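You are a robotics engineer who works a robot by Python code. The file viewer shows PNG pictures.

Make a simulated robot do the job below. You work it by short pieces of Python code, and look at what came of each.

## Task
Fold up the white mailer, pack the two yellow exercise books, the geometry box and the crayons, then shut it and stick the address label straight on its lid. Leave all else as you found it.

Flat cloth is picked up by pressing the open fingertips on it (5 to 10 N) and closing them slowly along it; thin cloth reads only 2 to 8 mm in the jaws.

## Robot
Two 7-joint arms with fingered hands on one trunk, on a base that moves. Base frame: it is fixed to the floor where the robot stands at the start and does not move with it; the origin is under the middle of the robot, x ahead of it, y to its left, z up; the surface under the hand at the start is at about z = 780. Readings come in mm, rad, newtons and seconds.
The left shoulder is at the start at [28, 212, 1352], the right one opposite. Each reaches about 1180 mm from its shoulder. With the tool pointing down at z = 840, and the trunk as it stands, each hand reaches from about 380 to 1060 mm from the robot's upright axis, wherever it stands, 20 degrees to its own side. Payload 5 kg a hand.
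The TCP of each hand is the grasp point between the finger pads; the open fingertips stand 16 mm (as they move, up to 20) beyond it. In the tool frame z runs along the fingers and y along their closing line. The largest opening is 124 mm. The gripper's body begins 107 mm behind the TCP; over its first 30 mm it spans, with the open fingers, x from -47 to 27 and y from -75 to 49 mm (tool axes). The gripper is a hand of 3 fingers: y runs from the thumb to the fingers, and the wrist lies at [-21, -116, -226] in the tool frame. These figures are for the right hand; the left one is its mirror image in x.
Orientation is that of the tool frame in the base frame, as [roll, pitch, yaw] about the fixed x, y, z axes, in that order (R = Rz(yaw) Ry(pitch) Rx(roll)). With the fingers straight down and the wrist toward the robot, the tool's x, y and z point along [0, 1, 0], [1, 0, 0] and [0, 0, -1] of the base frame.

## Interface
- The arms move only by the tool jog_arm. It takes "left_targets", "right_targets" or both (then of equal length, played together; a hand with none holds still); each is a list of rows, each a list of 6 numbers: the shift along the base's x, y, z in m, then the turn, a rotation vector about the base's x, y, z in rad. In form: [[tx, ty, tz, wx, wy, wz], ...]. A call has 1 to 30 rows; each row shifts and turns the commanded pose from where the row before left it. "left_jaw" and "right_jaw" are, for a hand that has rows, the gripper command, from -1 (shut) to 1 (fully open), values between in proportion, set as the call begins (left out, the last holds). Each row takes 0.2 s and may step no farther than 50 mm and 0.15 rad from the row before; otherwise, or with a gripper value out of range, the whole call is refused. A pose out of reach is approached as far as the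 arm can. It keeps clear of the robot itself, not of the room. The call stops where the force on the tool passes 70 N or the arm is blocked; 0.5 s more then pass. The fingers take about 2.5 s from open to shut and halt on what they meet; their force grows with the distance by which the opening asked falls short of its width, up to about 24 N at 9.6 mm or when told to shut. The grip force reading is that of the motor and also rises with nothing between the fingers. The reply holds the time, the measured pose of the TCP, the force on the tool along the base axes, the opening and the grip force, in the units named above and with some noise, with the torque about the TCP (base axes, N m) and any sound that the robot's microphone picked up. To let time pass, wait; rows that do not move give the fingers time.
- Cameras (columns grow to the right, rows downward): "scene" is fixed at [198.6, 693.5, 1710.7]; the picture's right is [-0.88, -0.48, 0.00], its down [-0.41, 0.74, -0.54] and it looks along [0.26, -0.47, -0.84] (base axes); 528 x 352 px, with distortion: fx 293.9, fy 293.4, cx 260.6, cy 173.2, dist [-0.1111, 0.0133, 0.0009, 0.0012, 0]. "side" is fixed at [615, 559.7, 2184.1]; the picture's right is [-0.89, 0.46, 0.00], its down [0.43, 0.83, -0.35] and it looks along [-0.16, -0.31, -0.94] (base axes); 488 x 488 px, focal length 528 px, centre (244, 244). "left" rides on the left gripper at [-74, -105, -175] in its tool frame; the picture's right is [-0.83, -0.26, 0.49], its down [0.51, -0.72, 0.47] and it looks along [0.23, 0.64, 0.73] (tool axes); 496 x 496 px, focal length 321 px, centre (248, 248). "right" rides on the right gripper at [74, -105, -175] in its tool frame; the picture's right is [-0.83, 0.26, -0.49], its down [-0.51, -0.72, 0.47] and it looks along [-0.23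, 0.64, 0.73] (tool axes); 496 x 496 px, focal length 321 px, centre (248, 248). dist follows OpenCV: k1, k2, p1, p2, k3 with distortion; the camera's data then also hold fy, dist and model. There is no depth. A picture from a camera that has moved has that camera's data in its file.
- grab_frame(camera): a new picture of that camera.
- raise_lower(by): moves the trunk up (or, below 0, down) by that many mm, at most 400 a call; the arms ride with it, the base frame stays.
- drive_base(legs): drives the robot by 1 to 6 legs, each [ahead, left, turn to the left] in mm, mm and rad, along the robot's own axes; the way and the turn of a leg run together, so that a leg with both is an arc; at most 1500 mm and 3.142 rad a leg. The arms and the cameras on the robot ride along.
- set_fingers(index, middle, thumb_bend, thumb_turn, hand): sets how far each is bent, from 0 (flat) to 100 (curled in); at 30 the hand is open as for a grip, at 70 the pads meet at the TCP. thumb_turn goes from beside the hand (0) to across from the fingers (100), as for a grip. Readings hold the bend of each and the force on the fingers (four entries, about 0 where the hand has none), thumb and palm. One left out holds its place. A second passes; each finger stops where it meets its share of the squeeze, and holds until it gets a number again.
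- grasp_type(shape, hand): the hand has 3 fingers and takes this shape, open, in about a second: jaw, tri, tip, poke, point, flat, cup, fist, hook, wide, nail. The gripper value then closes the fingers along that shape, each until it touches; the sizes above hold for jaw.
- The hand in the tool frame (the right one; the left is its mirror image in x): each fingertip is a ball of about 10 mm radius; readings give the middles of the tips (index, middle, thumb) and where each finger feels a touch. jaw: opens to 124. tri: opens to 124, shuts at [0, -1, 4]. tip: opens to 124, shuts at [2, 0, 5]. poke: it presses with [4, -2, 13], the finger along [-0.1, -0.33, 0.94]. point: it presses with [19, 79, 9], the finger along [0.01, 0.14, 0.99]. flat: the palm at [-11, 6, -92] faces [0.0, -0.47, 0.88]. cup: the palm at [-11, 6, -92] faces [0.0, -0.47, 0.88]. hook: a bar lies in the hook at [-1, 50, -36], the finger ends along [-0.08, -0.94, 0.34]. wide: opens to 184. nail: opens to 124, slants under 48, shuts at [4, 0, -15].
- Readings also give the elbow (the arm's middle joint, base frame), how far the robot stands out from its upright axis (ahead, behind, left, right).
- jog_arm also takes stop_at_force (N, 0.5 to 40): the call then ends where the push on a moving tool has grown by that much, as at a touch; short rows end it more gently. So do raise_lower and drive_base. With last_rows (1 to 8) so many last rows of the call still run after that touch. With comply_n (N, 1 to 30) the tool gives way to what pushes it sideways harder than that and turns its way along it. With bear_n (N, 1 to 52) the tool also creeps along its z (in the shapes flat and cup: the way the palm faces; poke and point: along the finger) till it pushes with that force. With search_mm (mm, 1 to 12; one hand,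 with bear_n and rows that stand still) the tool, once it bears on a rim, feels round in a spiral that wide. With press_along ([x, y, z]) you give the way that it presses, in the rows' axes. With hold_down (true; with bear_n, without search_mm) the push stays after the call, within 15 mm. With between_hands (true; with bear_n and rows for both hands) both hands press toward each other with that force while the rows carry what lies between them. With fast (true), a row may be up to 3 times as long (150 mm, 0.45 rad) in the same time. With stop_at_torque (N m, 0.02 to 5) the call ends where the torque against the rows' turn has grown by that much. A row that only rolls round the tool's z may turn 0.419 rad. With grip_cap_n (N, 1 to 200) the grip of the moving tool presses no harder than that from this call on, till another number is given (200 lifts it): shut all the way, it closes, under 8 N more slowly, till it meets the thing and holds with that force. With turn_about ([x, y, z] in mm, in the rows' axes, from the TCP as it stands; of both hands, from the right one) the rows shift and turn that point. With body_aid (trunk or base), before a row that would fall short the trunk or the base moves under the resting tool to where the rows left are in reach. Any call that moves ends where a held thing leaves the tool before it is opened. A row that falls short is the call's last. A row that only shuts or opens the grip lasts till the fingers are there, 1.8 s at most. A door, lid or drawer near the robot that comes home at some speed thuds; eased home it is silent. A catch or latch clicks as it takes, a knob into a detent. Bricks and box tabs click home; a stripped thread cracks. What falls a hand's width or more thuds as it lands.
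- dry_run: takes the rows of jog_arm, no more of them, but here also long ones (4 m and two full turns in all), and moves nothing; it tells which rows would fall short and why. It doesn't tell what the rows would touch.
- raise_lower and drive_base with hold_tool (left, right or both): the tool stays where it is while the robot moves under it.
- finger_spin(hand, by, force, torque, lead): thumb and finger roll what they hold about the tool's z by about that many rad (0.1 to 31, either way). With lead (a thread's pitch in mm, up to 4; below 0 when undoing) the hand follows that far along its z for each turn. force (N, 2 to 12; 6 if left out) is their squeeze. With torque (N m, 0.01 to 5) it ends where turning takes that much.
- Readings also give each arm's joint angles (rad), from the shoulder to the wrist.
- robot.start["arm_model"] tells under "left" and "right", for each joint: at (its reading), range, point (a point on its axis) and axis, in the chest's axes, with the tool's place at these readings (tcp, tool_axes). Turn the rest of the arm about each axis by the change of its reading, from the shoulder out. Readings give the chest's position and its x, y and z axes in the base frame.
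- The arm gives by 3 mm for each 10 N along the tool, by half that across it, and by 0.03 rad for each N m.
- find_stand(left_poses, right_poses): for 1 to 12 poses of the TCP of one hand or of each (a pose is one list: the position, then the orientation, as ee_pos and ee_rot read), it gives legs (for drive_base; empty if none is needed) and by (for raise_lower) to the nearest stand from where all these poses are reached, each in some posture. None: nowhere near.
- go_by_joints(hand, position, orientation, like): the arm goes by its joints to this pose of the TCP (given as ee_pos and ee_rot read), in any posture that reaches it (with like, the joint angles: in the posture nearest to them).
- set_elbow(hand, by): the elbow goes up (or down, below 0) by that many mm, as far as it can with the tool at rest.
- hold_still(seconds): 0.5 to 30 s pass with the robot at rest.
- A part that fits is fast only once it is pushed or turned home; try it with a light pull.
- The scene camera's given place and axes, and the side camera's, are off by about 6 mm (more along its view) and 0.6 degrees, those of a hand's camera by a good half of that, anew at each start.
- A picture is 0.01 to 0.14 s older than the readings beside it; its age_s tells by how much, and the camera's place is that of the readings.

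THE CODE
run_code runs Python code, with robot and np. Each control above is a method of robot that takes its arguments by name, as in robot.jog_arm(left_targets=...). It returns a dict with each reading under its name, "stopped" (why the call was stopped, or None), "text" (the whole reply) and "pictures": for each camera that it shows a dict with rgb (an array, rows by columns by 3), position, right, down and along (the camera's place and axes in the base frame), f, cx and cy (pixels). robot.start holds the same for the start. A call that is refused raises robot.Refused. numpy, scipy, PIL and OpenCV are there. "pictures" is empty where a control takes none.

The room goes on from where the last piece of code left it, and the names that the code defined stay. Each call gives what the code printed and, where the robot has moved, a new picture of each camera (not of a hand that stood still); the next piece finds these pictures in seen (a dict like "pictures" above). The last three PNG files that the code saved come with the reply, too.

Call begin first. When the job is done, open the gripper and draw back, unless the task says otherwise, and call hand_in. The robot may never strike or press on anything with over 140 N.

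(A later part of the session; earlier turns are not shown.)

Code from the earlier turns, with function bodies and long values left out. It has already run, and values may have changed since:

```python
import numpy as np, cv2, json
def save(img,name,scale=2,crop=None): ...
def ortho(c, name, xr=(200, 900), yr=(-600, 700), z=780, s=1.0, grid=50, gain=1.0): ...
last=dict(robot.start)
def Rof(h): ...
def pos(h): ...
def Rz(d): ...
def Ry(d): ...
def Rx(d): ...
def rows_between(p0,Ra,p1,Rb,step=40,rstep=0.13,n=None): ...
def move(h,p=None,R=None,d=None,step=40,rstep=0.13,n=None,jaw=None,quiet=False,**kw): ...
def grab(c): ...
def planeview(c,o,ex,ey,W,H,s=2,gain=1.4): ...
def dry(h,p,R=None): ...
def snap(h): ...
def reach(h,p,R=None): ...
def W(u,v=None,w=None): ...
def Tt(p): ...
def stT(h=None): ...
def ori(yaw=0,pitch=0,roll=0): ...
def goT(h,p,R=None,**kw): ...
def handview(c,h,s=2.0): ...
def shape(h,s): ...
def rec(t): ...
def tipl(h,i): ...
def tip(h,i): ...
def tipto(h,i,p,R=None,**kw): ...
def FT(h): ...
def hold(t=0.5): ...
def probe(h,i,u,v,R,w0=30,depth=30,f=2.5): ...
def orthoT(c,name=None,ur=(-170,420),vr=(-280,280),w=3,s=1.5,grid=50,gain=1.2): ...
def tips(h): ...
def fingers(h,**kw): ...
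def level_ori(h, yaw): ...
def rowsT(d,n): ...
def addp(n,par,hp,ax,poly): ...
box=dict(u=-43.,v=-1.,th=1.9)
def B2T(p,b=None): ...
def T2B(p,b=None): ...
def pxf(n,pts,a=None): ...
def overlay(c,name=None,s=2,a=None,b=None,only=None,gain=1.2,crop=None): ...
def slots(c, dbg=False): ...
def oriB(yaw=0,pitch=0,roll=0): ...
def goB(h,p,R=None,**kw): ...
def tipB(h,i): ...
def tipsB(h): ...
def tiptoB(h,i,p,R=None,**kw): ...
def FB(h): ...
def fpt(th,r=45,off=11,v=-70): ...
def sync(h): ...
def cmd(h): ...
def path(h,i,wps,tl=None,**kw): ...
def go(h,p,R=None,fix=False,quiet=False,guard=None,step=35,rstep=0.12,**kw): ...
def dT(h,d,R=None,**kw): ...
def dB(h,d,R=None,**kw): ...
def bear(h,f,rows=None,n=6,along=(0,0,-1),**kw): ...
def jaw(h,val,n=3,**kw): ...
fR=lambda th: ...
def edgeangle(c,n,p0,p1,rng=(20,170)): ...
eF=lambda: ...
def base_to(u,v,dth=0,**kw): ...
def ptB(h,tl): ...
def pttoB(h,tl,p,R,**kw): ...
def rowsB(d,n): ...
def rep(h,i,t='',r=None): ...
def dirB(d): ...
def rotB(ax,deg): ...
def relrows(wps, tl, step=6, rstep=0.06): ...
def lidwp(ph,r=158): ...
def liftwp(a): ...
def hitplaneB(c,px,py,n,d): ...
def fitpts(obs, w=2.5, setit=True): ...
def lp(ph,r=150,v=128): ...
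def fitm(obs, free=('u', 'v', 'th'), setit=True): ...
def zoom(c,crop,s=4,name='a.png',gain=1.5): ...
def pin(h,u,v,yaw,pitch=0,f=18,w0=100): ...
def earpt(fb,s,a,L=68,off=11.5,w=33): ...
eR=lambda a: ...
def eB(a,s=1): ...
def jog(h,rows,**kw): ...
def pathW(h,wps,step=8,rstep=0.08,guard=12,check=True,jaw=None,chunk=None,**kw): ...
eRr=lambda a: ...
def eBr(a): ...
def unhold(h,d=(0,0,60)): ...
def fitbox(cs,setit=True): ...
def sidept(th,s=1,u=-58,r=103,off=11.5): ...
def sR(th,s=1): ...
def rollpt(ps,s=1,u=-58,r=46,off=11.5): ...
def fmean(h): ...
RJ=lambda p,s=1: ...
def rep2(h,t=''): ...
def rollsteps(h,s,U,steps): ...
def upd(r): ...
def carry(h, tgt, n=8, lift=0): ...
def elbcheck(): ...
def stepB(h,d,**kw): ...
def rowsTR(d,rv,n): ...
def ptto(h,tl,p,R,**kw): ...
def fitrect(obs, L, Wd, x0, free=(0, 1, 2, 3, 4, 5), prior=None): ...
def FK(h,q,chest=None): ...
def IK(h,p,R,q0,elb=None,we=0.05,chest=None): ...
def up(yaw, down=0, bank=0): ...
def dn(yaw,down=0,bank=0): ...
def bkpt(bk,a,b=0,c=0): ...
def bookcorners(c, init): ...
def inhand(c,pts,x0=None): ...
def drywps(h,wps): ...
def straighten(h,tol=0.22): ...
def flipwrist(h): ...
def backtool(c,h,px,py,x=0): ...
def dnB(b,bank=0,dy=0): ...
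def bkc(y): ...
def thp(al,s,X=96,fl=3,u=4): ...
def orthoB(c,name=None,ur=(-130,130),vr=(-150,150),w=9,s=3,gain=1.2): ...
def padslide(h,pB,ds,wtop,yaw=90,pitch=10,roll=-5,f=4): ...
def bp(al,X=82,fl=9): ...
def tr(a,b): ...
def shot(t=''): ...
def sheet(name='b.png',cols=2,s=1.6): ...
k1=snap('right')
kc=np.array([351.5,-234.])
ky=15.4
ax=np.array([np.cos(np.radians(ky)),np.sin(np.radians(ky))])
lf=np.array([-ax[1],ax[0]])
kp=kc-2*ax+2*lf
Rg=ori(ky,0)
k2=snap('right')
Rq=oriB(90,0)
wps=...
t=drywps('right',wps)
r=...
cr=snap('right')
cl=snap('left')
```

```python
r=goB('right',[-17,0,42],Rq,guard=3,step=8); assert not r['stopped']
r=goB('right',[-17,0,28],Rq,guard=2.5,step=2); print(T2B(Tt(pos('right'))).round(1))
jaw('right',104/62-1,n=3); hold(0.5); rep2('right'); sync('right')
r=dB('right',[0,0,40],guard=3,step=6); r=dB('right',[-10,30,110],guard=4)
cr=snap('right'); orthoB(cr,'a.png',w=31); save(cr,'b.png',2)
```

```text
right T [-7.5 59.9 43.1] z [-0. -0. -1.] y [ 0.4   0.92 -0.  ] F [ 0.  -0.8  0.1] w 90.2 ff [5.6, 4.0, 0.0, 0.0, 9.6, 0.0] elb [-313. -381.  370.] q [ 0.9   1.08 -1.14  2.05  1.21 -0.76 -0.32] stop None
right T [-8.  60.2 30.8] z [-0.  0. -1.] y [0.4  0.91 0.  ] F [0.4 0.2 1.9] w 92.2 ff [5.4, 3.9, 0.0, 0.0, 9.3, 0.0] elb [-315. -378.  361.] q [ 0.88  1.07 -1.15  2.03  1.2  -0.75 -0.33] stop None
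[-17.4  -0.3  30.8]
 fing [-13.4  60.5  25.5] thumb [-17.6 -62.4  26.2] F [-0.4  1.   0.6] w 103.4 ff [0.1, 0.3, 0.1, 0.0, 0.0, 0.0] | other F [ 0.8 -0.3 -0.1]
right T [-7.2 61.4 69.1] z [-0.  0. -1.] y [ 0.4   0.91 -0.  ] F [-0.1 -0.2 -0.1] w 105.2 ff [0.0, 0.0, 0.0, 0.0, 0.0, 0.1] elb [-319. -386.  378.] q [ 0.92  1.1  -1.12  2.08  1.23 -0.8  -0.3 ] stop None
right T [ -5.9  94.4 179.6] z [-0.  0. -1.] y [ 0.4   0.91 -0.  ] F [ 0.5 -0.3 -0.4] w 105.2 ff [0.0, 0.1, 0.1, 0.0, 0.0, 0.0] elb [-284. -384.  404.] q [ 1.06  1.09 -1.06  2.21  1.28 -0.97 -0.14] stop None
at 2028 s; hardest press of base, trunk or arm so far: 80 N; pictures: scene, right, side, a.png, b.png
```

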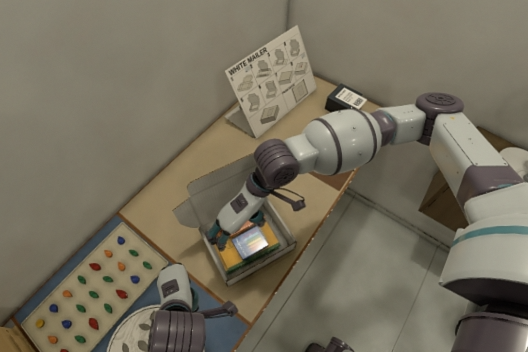

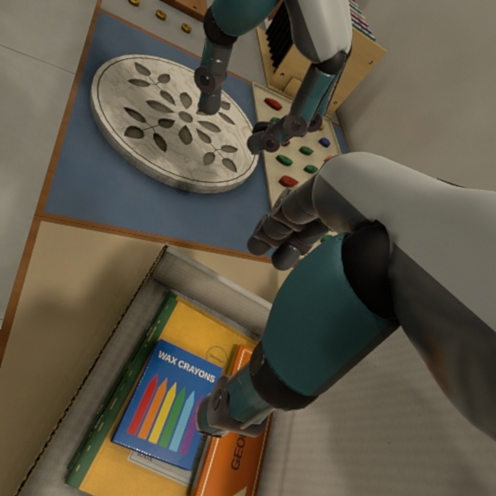

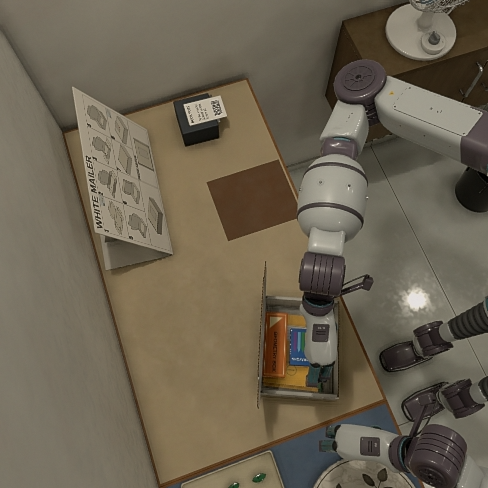

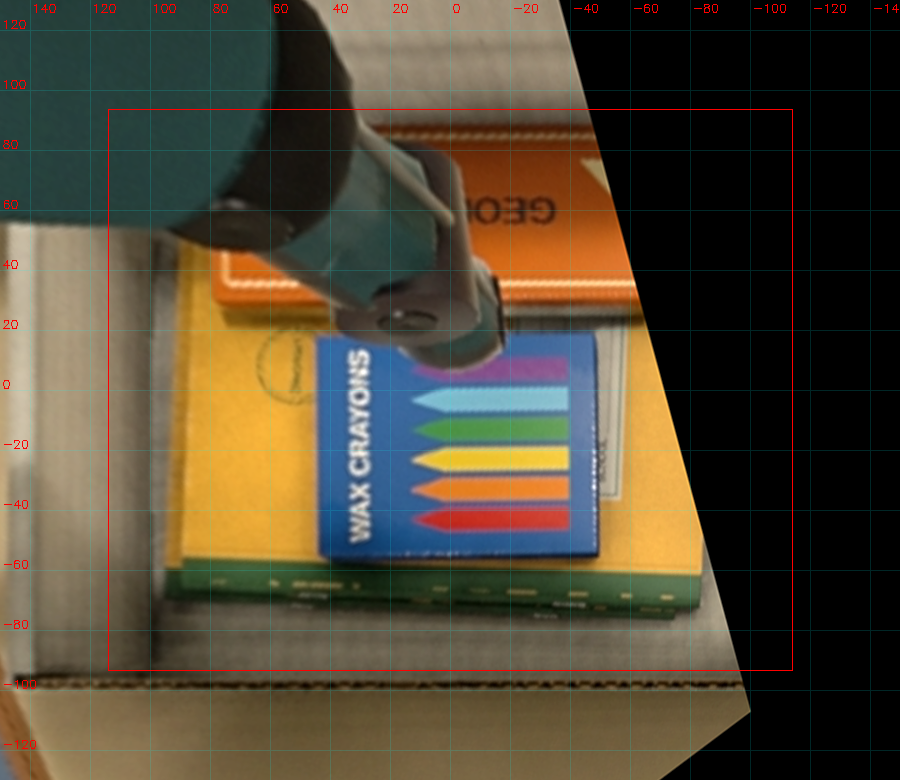

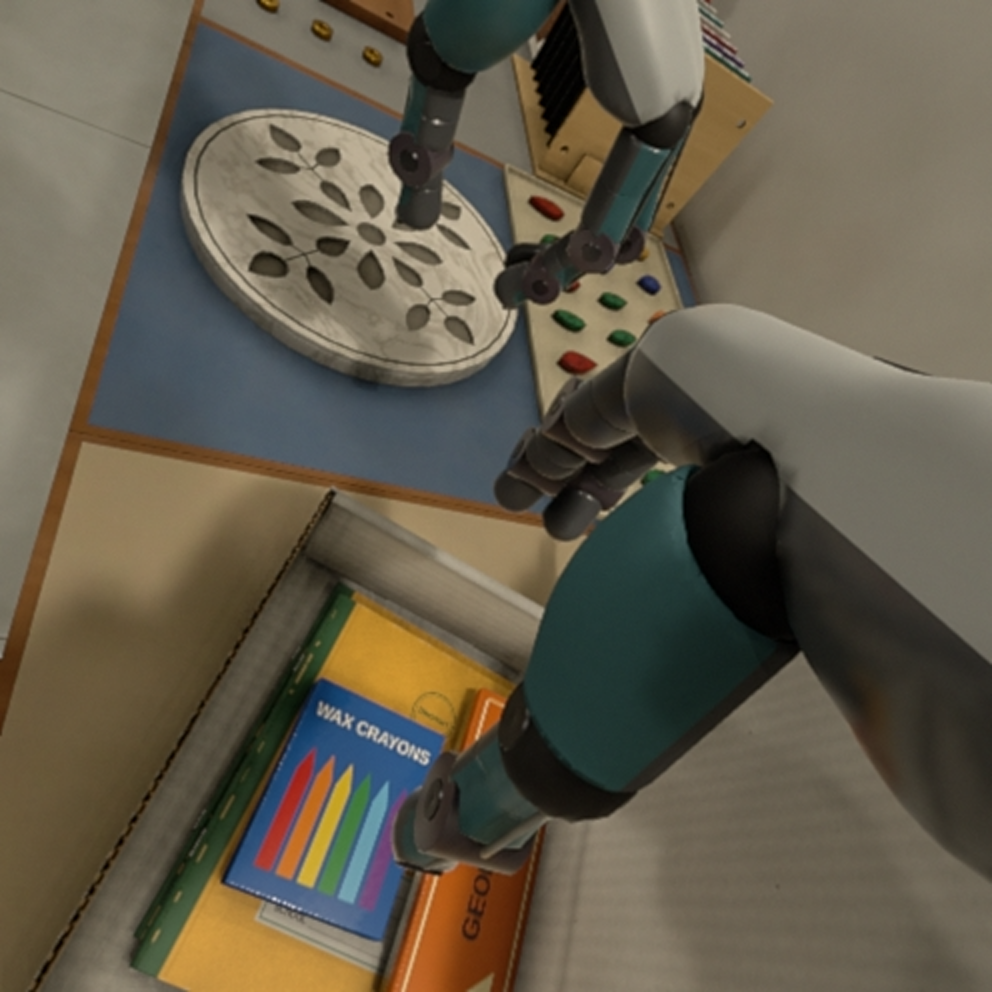

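```python
sync('right'); jaw('right',0.2,n=2,grip_cap_n=200)
r=goB('right',[-60,-150,200],oriB(70,10),guard=8,chunk=60); assert not r['stopped']
base_to(-625,240); stT(); elbcheck()
sync('left'); r=goB('left',[-110,40,270],oriB(0,15),guard=8); assert not r['stopped']
cl=snap('left'); overlay(cl,'a.png',2,only=['F','B','lid','tuck','dL','dR'])
r=goB('right',[-80,-230,230],oriB(60,25),guard=8,chunk=60); assert not r['stopped']
cr=snap('right'); overlay(cr,'b.png',2,only=['F','B','lid','tuck','dL','dR'])
```

```text
right T [-108.6  -62.8  200.8] z [ 0.12  0.12 -0.99] y [0.68 0.72 0.17] F [0.5 1.2 0.2] w 76.1 ff [0.0, 0.0, 0.1, 0.1, 0.0, 0.1] elb [-485. -452.  610.] q [ 0.8   1.73 -1.09  2.44  1.15 -0.3   0.08] stop None
base [-625.6  239.4    0. ] 1.0 None [602.0, 260.0, 571.0, 774.0]
left T [-104.   301.6  177. ] z [ 0. -0. -1.] y [ 0.92 -0.39  0.  ] F [ 0.3 -1.   0.4] w 38.0 ff [0.0, 0.0, 0.0, 0.0, 0.0, 0.0] elb [-396.  722.  220.] q [ 0.73  0.64 -0.76  2.33  0.48 -1.54  0.65] stop None
right T [-216.   -55.   200.2] z [ 0.12  0.12 -0.99] y [0.68 0.72 0.17] F [0.5 0.1 0.4] w 76.1 ff [0.0, 0.0, 0.1, 0.1, 0.1, 0.0] elb [-592. -448.  609.] q [ 0.8   1.73 -1.09  2.44  1.15 -0.3   0.08] stop None
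left T [-75.7 135.8 268.8] z [ 0.24 -0.1  -0.97] y [ 0.88 -0.39  0.26] F [-0.3 -0.3 -0.8] w 38.0 ff [0.0, 0.0, 0.0, 0.0, 0.0, 0.1] elb [-307.  572.  200.] q [ 0.88  0.31 -0.92  2.28  0.18 -1.62  0.72] stop None
right T [-157.8 -124.   230.8] z [ 0.34  0.25 -0.91] y [0.73 0.53 0.42] F [-0.   0.1 -0.9] w 76.1 ff [0.1, 0.1, 0.0, 0.1, 0.1, 0.1] elb [-627. -445.  633.] q [ 0.92  1.81 -1.28  2.31  1.19  0.08  0.1 ] stop None
at 2058 s; hardest press of base, trunk or arm so far: 80 N; pictures: scene, right, left, side, a.png, b.png
```

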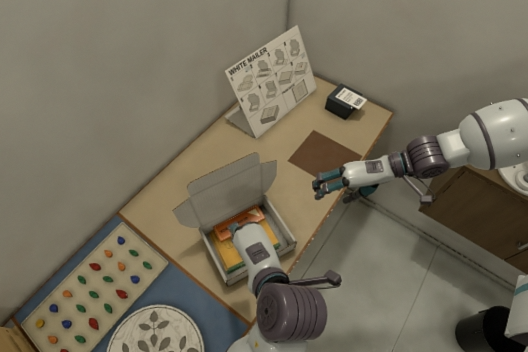

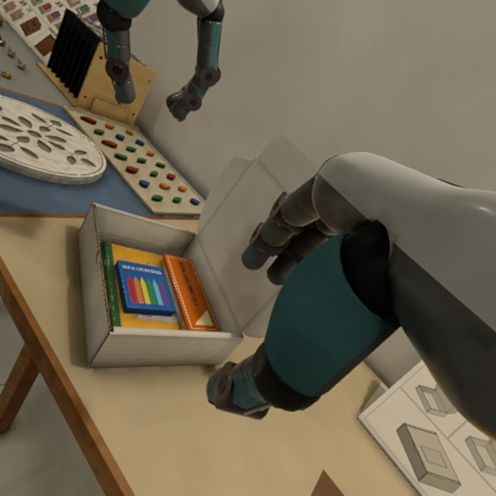

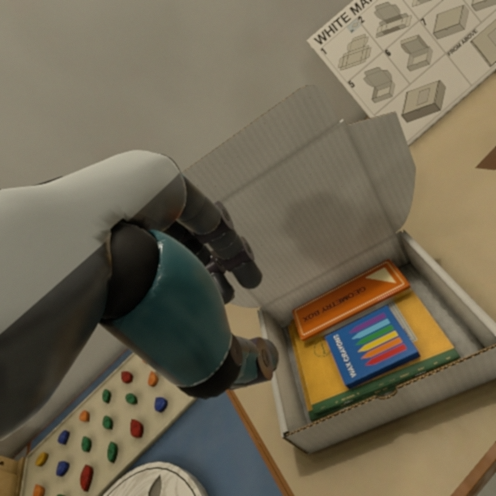

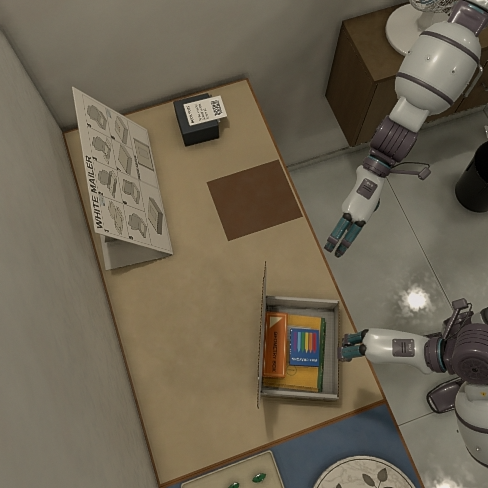

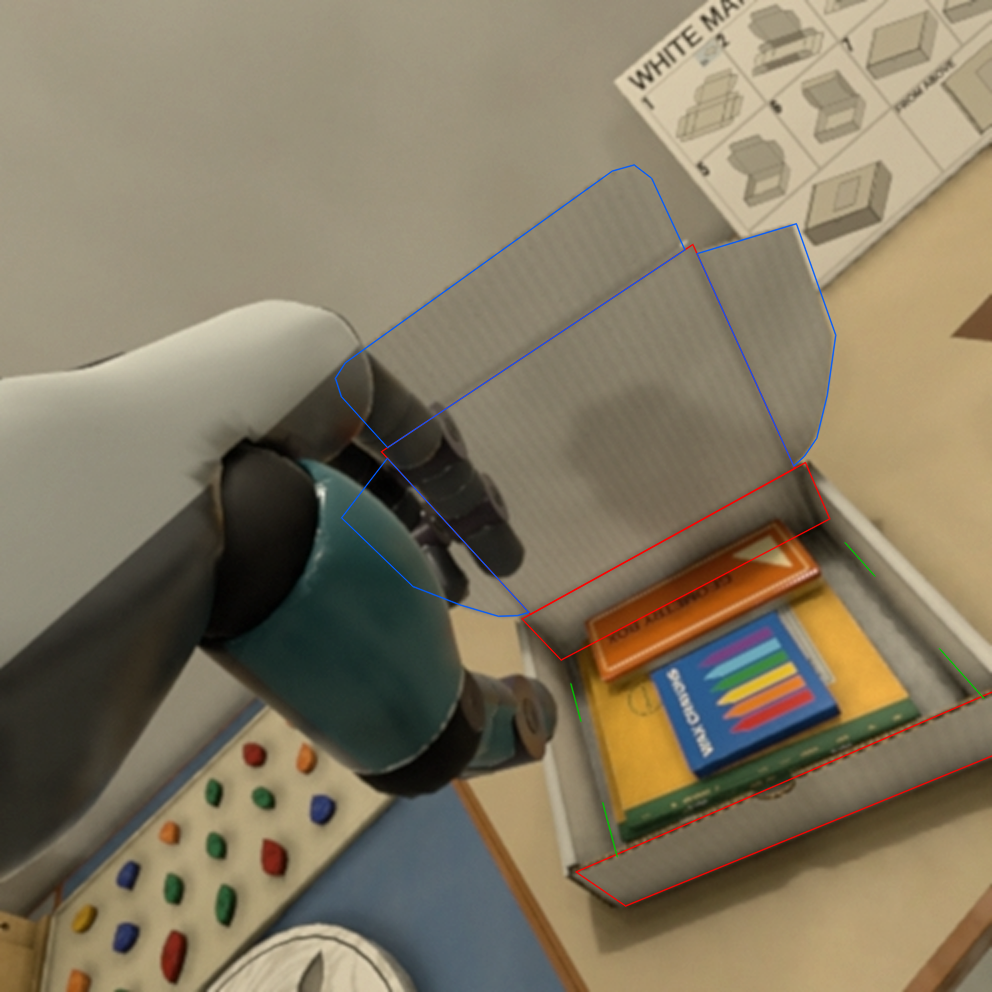

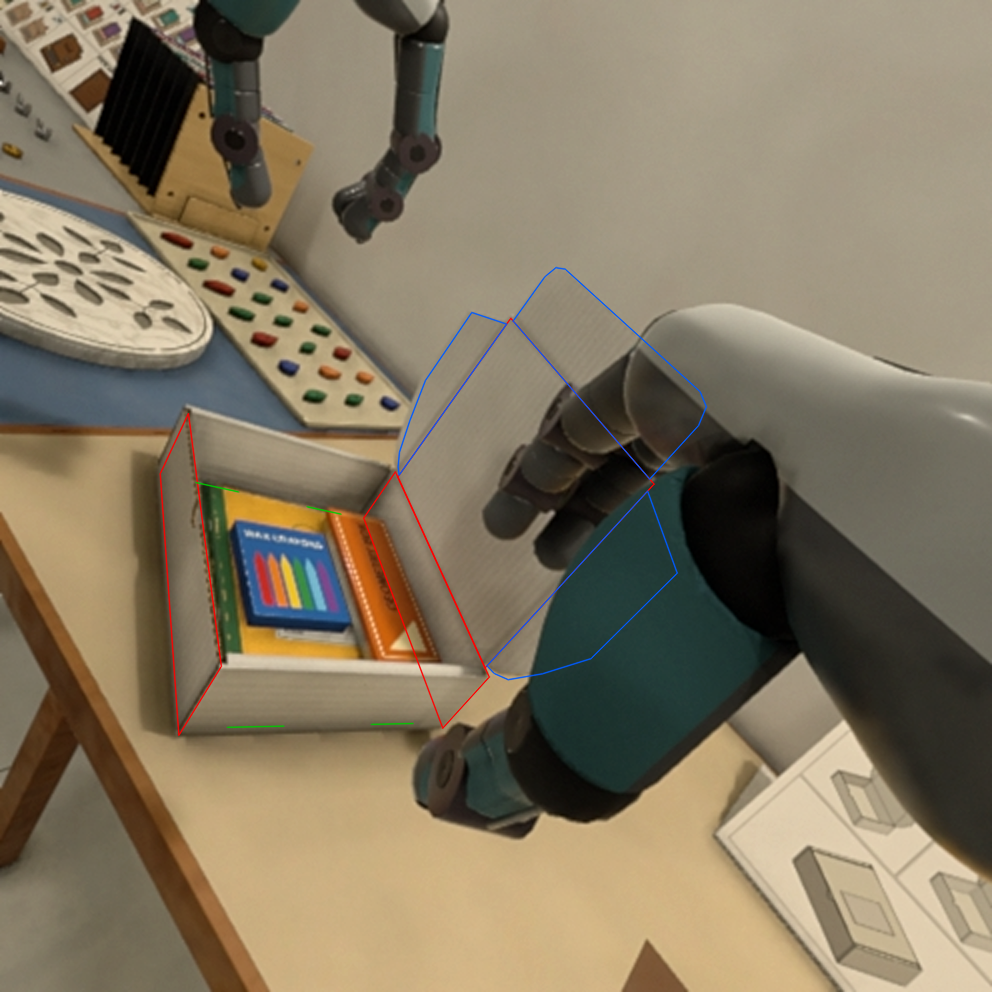

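```python
UL=float(pxf('lid',[341-8,0,1.5])[0]); print(UL)
r=goB('left',[-60,20,345],oriB(0,5),guard=8); assert not r['stopped']
r=goB('left',[UL,-25,345],oriB(0,0),guard=4); assert not r['stopped']
r=goB('left',[UL,-25,243],oriB(0,0),guard=2.5,step=10); assert not r['stopped']
jaw('left',-1,n=6,grip_cap_n=16); hold(0.5); rep2('left'); print(last['left_touch'])
sync('left'); r=bear('left',7,n=6,hold_down=True); rep2('left')
shape('right','point'); hold(1.5); sync('right')
def flappt(ph,s,w=203,r=42,off=11.5,U0=None):
    U0=U0 or float(pxf('lid',[157.5+w-64,0,1.5])[0]); t=np.radians(ph)
    return [U0-r*np.sin(t)+off*np.cos(t),s*(111+r*np.cos(t)+off*np.sin(t)),w]
def flapR(ph,s,down=58): return dn(box['th']-s*np.interp(ph,[0,60,100,135],[92,85,68,50]),down,0)
tl=tipl('right',0); print(last['right_fingertips'])
pts=[([125,-235,215],flapR(0,-1))]+[(flappt(ph,-1),flapR(ph,-1)) for ph in (-15,30,60,90,110,132)]
print(drywps('right',[(W(B2T(p))-R@tl,R) for p,R in pts]))
```

```text
102.21563707361913
left T [-40.4  94.9 343.3] z [ 0.08 -0.04 -1.  ] y [ 0.91 -0.4   0.09] F [ 1.1  0.3 -0.6] w 38.0 ff [0.0, 0.0, 0.0, 0.0, 0.0, 0.0] elb [-199.  527.  304.] q [ 1.2   0.21 -0.96  2.1   0.5  -1.79  0.83] stop None
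left T [ 90.4 -11.1 344.3] z [ 0.  0. -1.] y [ 0.91 -0.41  0.  ] F [-0.6  0.8 -0.1] w 38.0 ff [0.1, 0.0, 0.0, 0.1, 0.1, 0.1] elb [-143.  443.  405.] q [ 1.46  0.04 -1.1   1.54  0.66 -1.55  0.8 ] stop None
left T [ 92.1  -8.8 242.1] z [ 0.  0. -1.] y [ 0.91 -0.41  0.  ] F [0.7 0.5 0.2] w 38.0 ff [0.0, 0.0, 0.1, 0.1, 0.1, 0.0] elb [-161.  455.  355.] q [ 1.36  0.06 -1.18  1.52  0.58 -1.43  0.82] stop None
 fing [108.8 -19.6 237.1] thumb [ 89.5 -23.4 238.8] F [ 0.8 -2.1 -0.2] w 1.2 ff [10.5, 2.1, 0.1, 0.0, 12.3, 0.0] | other F [ 0.5 -0.6  0. ]
[[-7.4, -1.4, 5.5], [14.5, -1.3, 2.7], [0.1, -4.2, 3.2]]
 fing [109.1 -20.9 236.1] thumb [ 89.9 -24.3 237.4] F [ 0.  -0.8  6.9] w 1.2 ff [11.4, 2.4, 0.1, 0.0, 13.6, 0.0] | other F [-0.6 -0.4 -0.3]
[[18.6, 77.9, -0.1], [-14.4, -9.1, -69.8], [23.5, 36.9, -31.5]]
9
every row is in reach
right fingertips at the last pose, as now bent (base frame): [[398.0, 313.0, 982.0], [306.0, 243.0, 994.0], [348.0, 298.0, 987.0]]
at 2084 s; hardest press of base, trunk or arm so far: 80 N; pictures: scene, right, left, side
```

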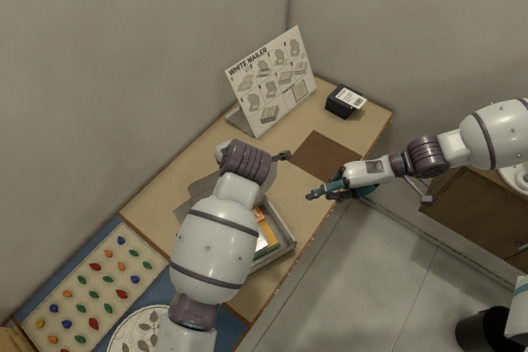

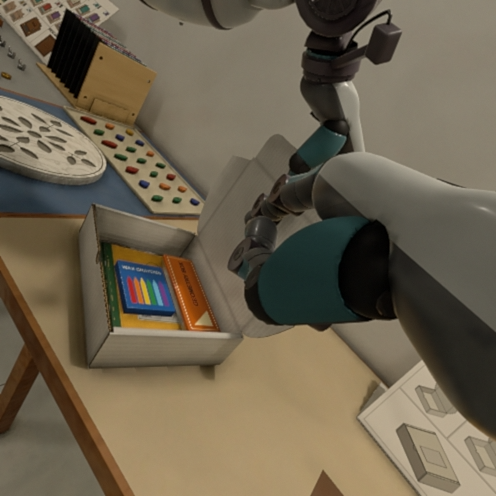

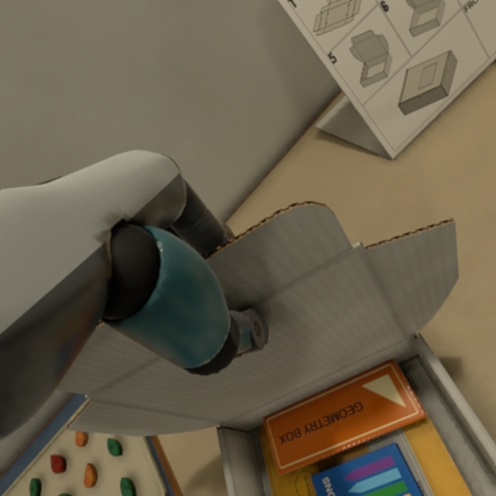

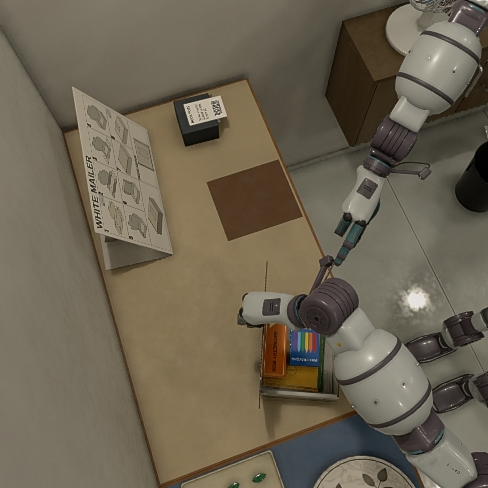

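```python
U0=99.3
r=path('right',0,[([20,-250,215],flapR(0,-1)),([125,-235,205],flapR(0,-1))],guard=5,step=20,chunk=60); assert not r['stopped']; stT('right')
r=path('right',0,[(flappt(-15,-1,U0=U0),flapR(0,-1))],guard=3,step=8); assert not r['stopped']; rep('right',0)
for ph in [0,15,30,45,60,75,90]:
    r=path('right',0,[(flappt(ph,-1,U0=U0),flapR(ph,-1))],guard=8,step=4); rep('right',0,ph); assert not r['stopped']
cl=snap('left'); save(cl,'a.png',2)
```

```text
right T [  21.2 -281.2  162.6] z [ 0.19  0.49 -0.85] y [0.31 0.79 0.53] F [-0.3  0.5  0. ] w 0.0 ff [0.1, 0.0, 0.1, 0.0, 0.1, 0.0] elb [-466. -390.  370.] q [ 0.66  1.11 -0.43  1.18 -0.74  1.31  1.52] stop None
 pt [ 123.4 -149.4  201.1] F [-1.1  1.3  0.4] ff [0.1, 0.0, 0.0, 0.1, 0.0, 0.0] touch None | other F [0.  0.7 6.8]
0 pt [ 110.5 -155.1  200.6] F [-0.4  0.3 -0.3] ff [0.0, 0.1, 0.0, 0.1, 0.0, 0.1] touch None | other F [ 0.3 -0.3  6.6]
15 pt [ 102.3 -154.6  200.5] F [ 2.5  0.6 -0.3] ff [2.1, 0.1, 0.0, 0.0, 0.0, 0.0] touch [[25.2, 78.2, -0.5], None, None] | other F [-1.7 -0.8  7. ]
30 pt [  88.8 -153.5  200.4] F [ 2.1 -1.4 -0.2] ff [3.0, 0.0, 0.0, 0.0, 0.0, 0.0] touch [[26.2, 82.0, 6.7], None, None] | other F [-2.3 -1.   7.1]
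45 pt [  77.2 -149.9  203. ] F [ 1.5 -0.8 -0.4] ff [1.9, 0.0, 0.0, 0.0, 0.0, 0.0] touch [[28.0, 81.7, 0.4], None, None] | other F [-2.  -1.3  6. ]
60 pt [  70.5 -142.7  200.2] F [ 3.  -2.  -0.1] ff [3.8, 0.0, 0.0, 0.1, 0.1, 0.0] touch [[24.9, 82.5, -0.1], None, None] | other F [-3.2  0.1  5.8]
75 pt [  63.  -133.5  201.1] F [ 2.8 -3.5 -0.8] ff [4.2, 0.1, 0.1, 0.1, 0.0, 0.1] touch [[25.7, 84.7, -3.1], None, None] | other F [-3.5  0.6  5.8]
90 pt [  60.5 -123.8  202.5] F [ 3.1 -3.9 -1.9] ff [5.0, 0.1, 0.1, 0.0, 0.1, 0.1] touch [[27.8, 79.7, -20.4], None, None] | other F [-3.5  1.   6.4]
at 2111 s; hardest press of base, trunk or arm so far: 80 N; pictures: scene, right, left, side, a.png
```

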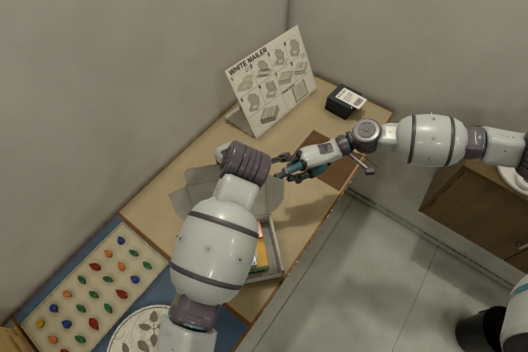

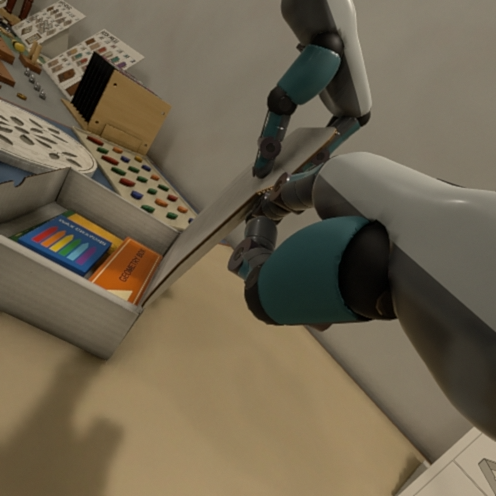

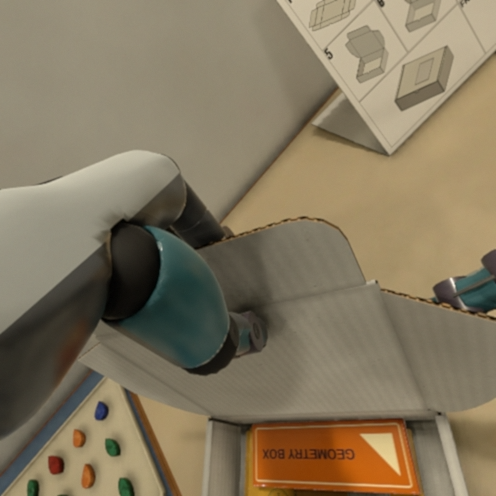

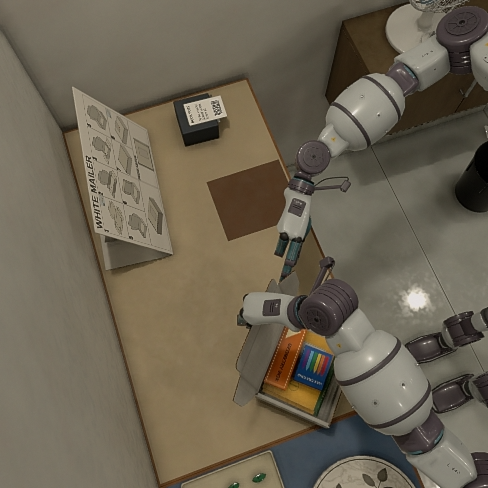

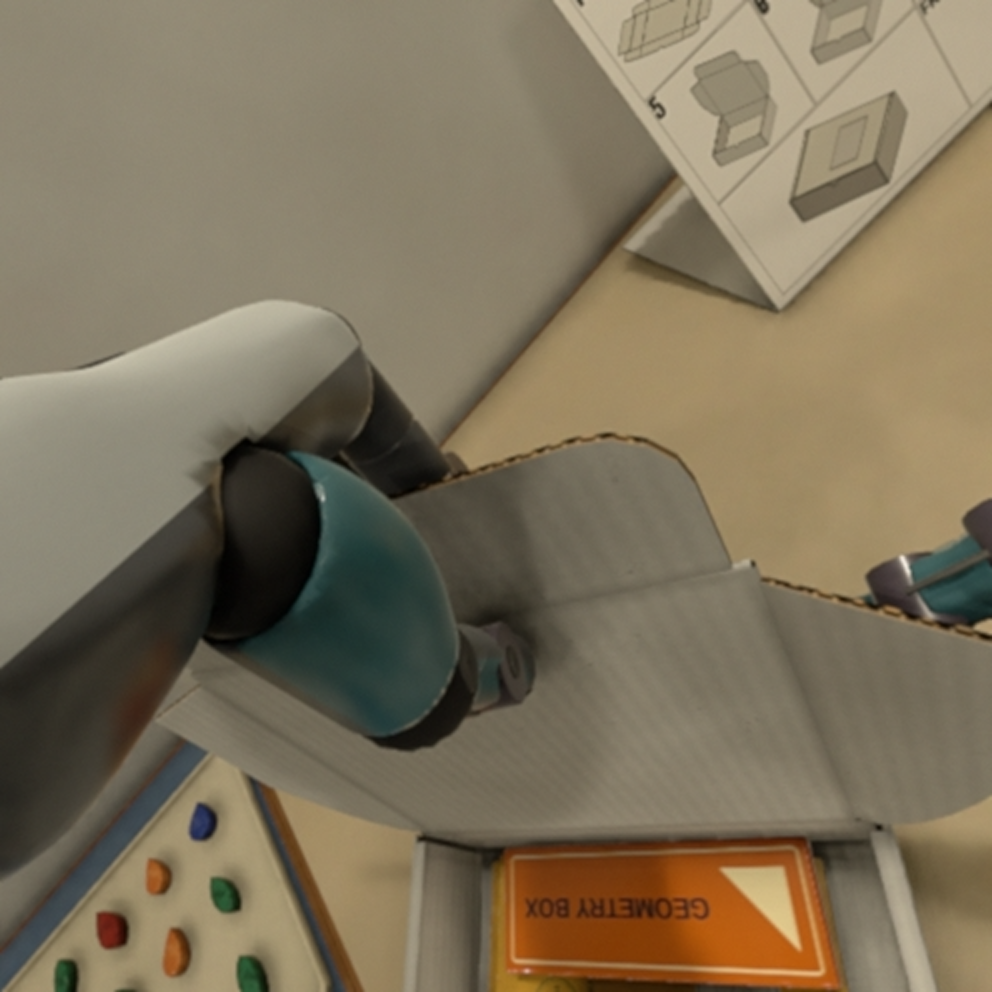

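```python
r=path('right',0,[([85,-140,203],flapR(75,-1)),([110,-190,203],flapR(60,-1))],guard=8,step=6); rep('right',0)
sync('left'); jaw('left',-0.35,n=5); hold(0.5); sync('left'); rep2('left')
r=dB('left',[0,0,100],guard=6)
cl=snap('left'); cr=snap('right'); zoom(cl,(100,200,496,496),2.5,'a.png',1.2); zoom(cr,(0,120,330,420),3,'b.png',1.2)
```

```text
pt [ 109.3 -190.5  201.1] F [-0.   1.7 -0.1] ff [0.1, 0.1, 0.0, 0.1, 0.1, 0.1] touch None | other F [0.5 2.4 5.8]
 fing [132.7 -21.3 226.5] thumb [ 70.5 -24.4 229. ] F [0.  0.7 0. ] w 41.9 ff [0.0, 0.1, 0.0, 0.0, 0.3, 0.1] | other F [-0.6 -0.1  0.9]
left T [ 92.3 -11.7 331.4] z [-0. -0. -1.] y [ 0.91 -0.4  -0.  ] F [ 0.1  0.4 -0.3] w 38.1 ff [0.0, 0.0, 0.0, 0.1, 0.0, 0.1] elb [-146.  447.  400.] q [ 1.45  0.04 -1.11  1.54  0.65 -1.53  0.8 ] stop None
at 2123 s; hardest press of base, trunk or arm so far: 80 N; pictures: scene, right, left, side, a.png, b.png
```

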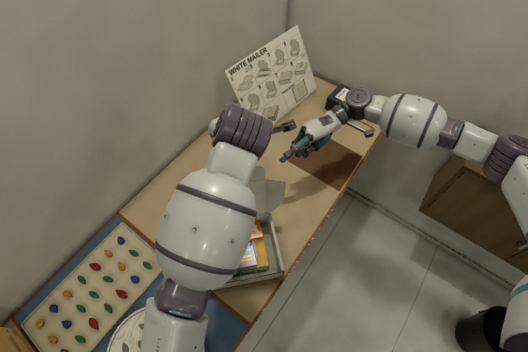

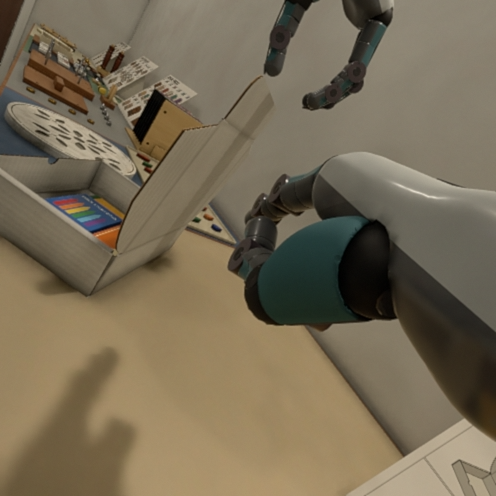

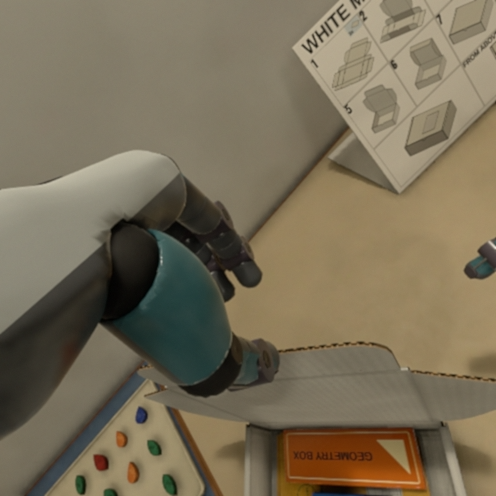

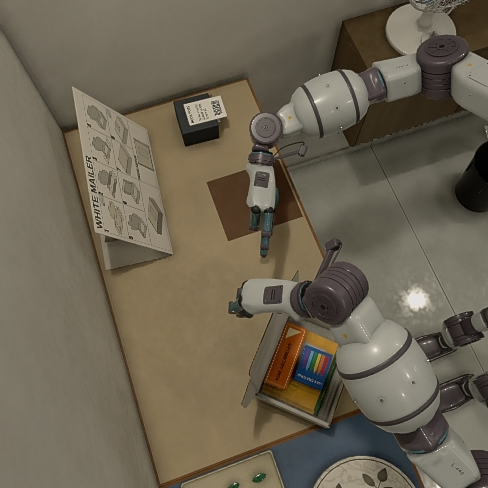

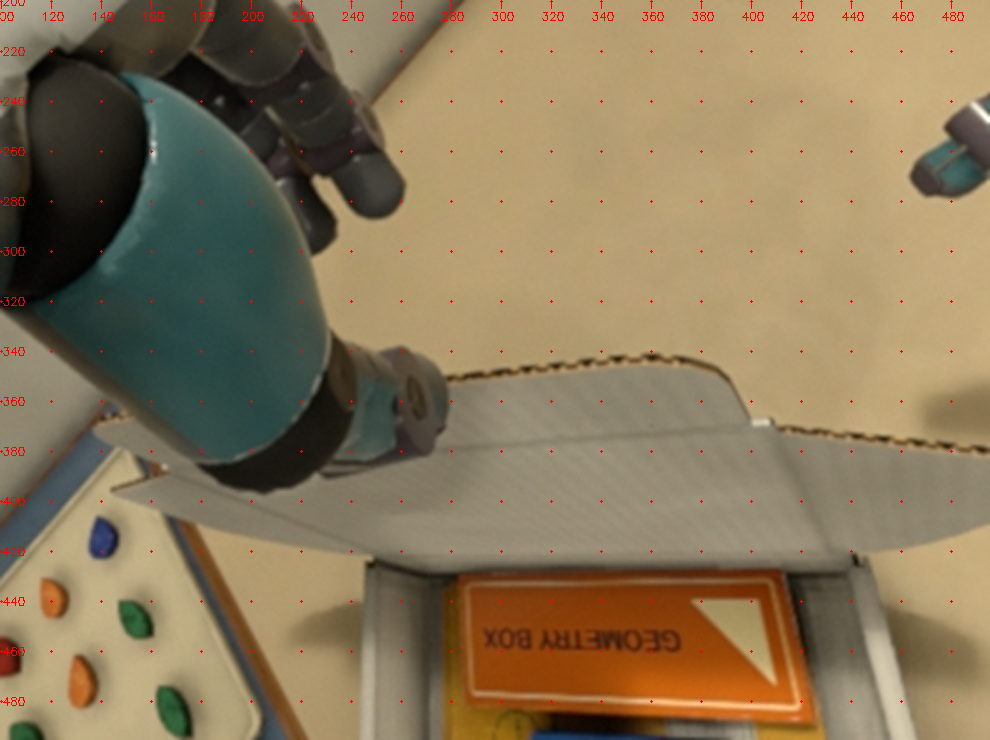

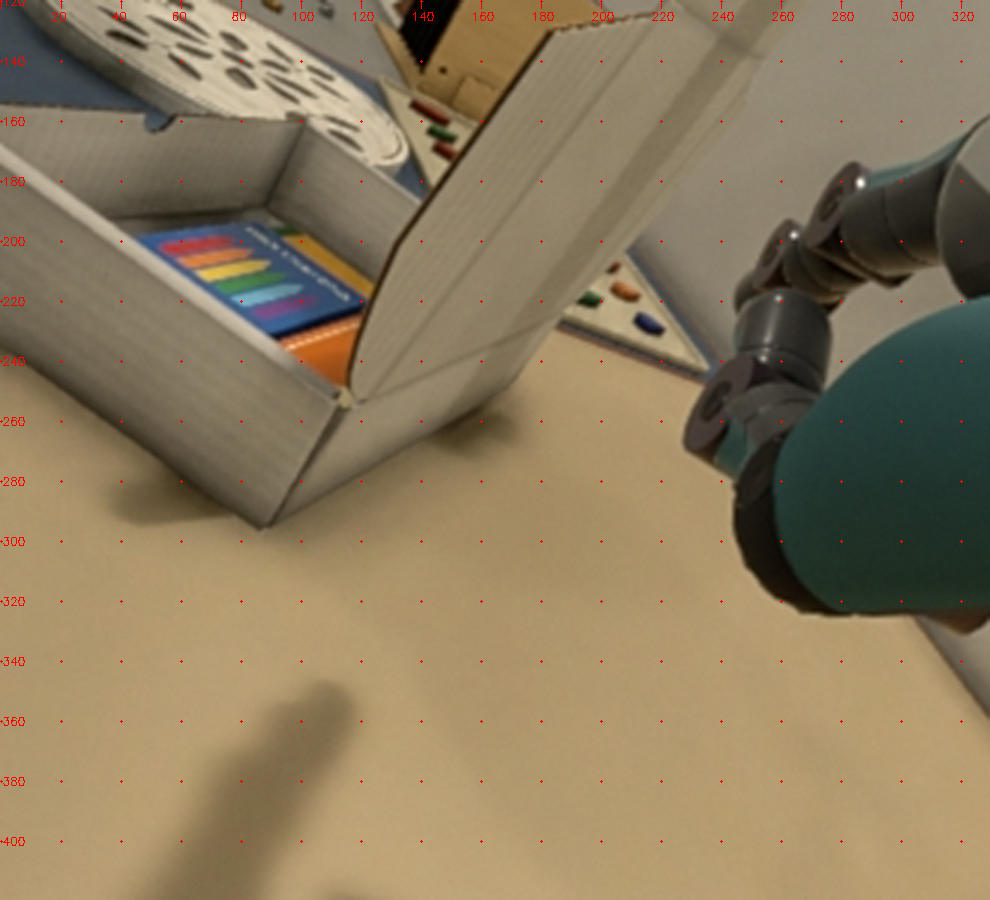

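```python
box['th']=-45
fitm([(cl,248,424,'B',(157.5,119)),(cl,441,423,'B',(157.5,-119)),(cl,409,369,'lid',(341,-111)),(cr,87,296,'base',(96,-123),0),(cr,101,160,'F',(-157.5,117)),(cr,183,130,'dR',(317,-165))],free=('u','v','th','lid','dR'))
overlay(cl,'a.png',2,only=['F','B','lid','tuck','dL','dR'])
UL=float(pxf('lid',[341-8,0,1.5])[0]); print(UL)
r=goB('left',[UL+1,-82,340],oriB(0,0),guard=4); assert not r['stopped']
cl=snap('left'); overlay(cl,'b.png',2,only=['F','B','lid','tuck','dL','dR'])
```

```text
fit {'u': 4.4, 'v': 107.3, 'th': -42.9, 'lid': -6.4, 'dR': 7.0} res [ 1.   1.7  1.9  1.6 -1.   0.2  2.1  2.   1.6  1.4 -0.   0. ]
118.64860035888817
left T [ 36.1 -34.5 339.3] z [ 0.01 -0.   -1.  ] y [ 0.73 -0.68  0.  ] F [-0.5  0.8 -0.6] w 38.1 ff [0.1, 0.0, 0.0, 0.0, 0.1, 0.0] elb [-144.  453.  393.] q [ 1.44  0.06 -1.11  1.63  0.8  -1.46  0.57] stop None
at 2127 s; hardest press of base, trunk or arm so far: 80 N; pictures: scene, left, side, a.png, b.png
```

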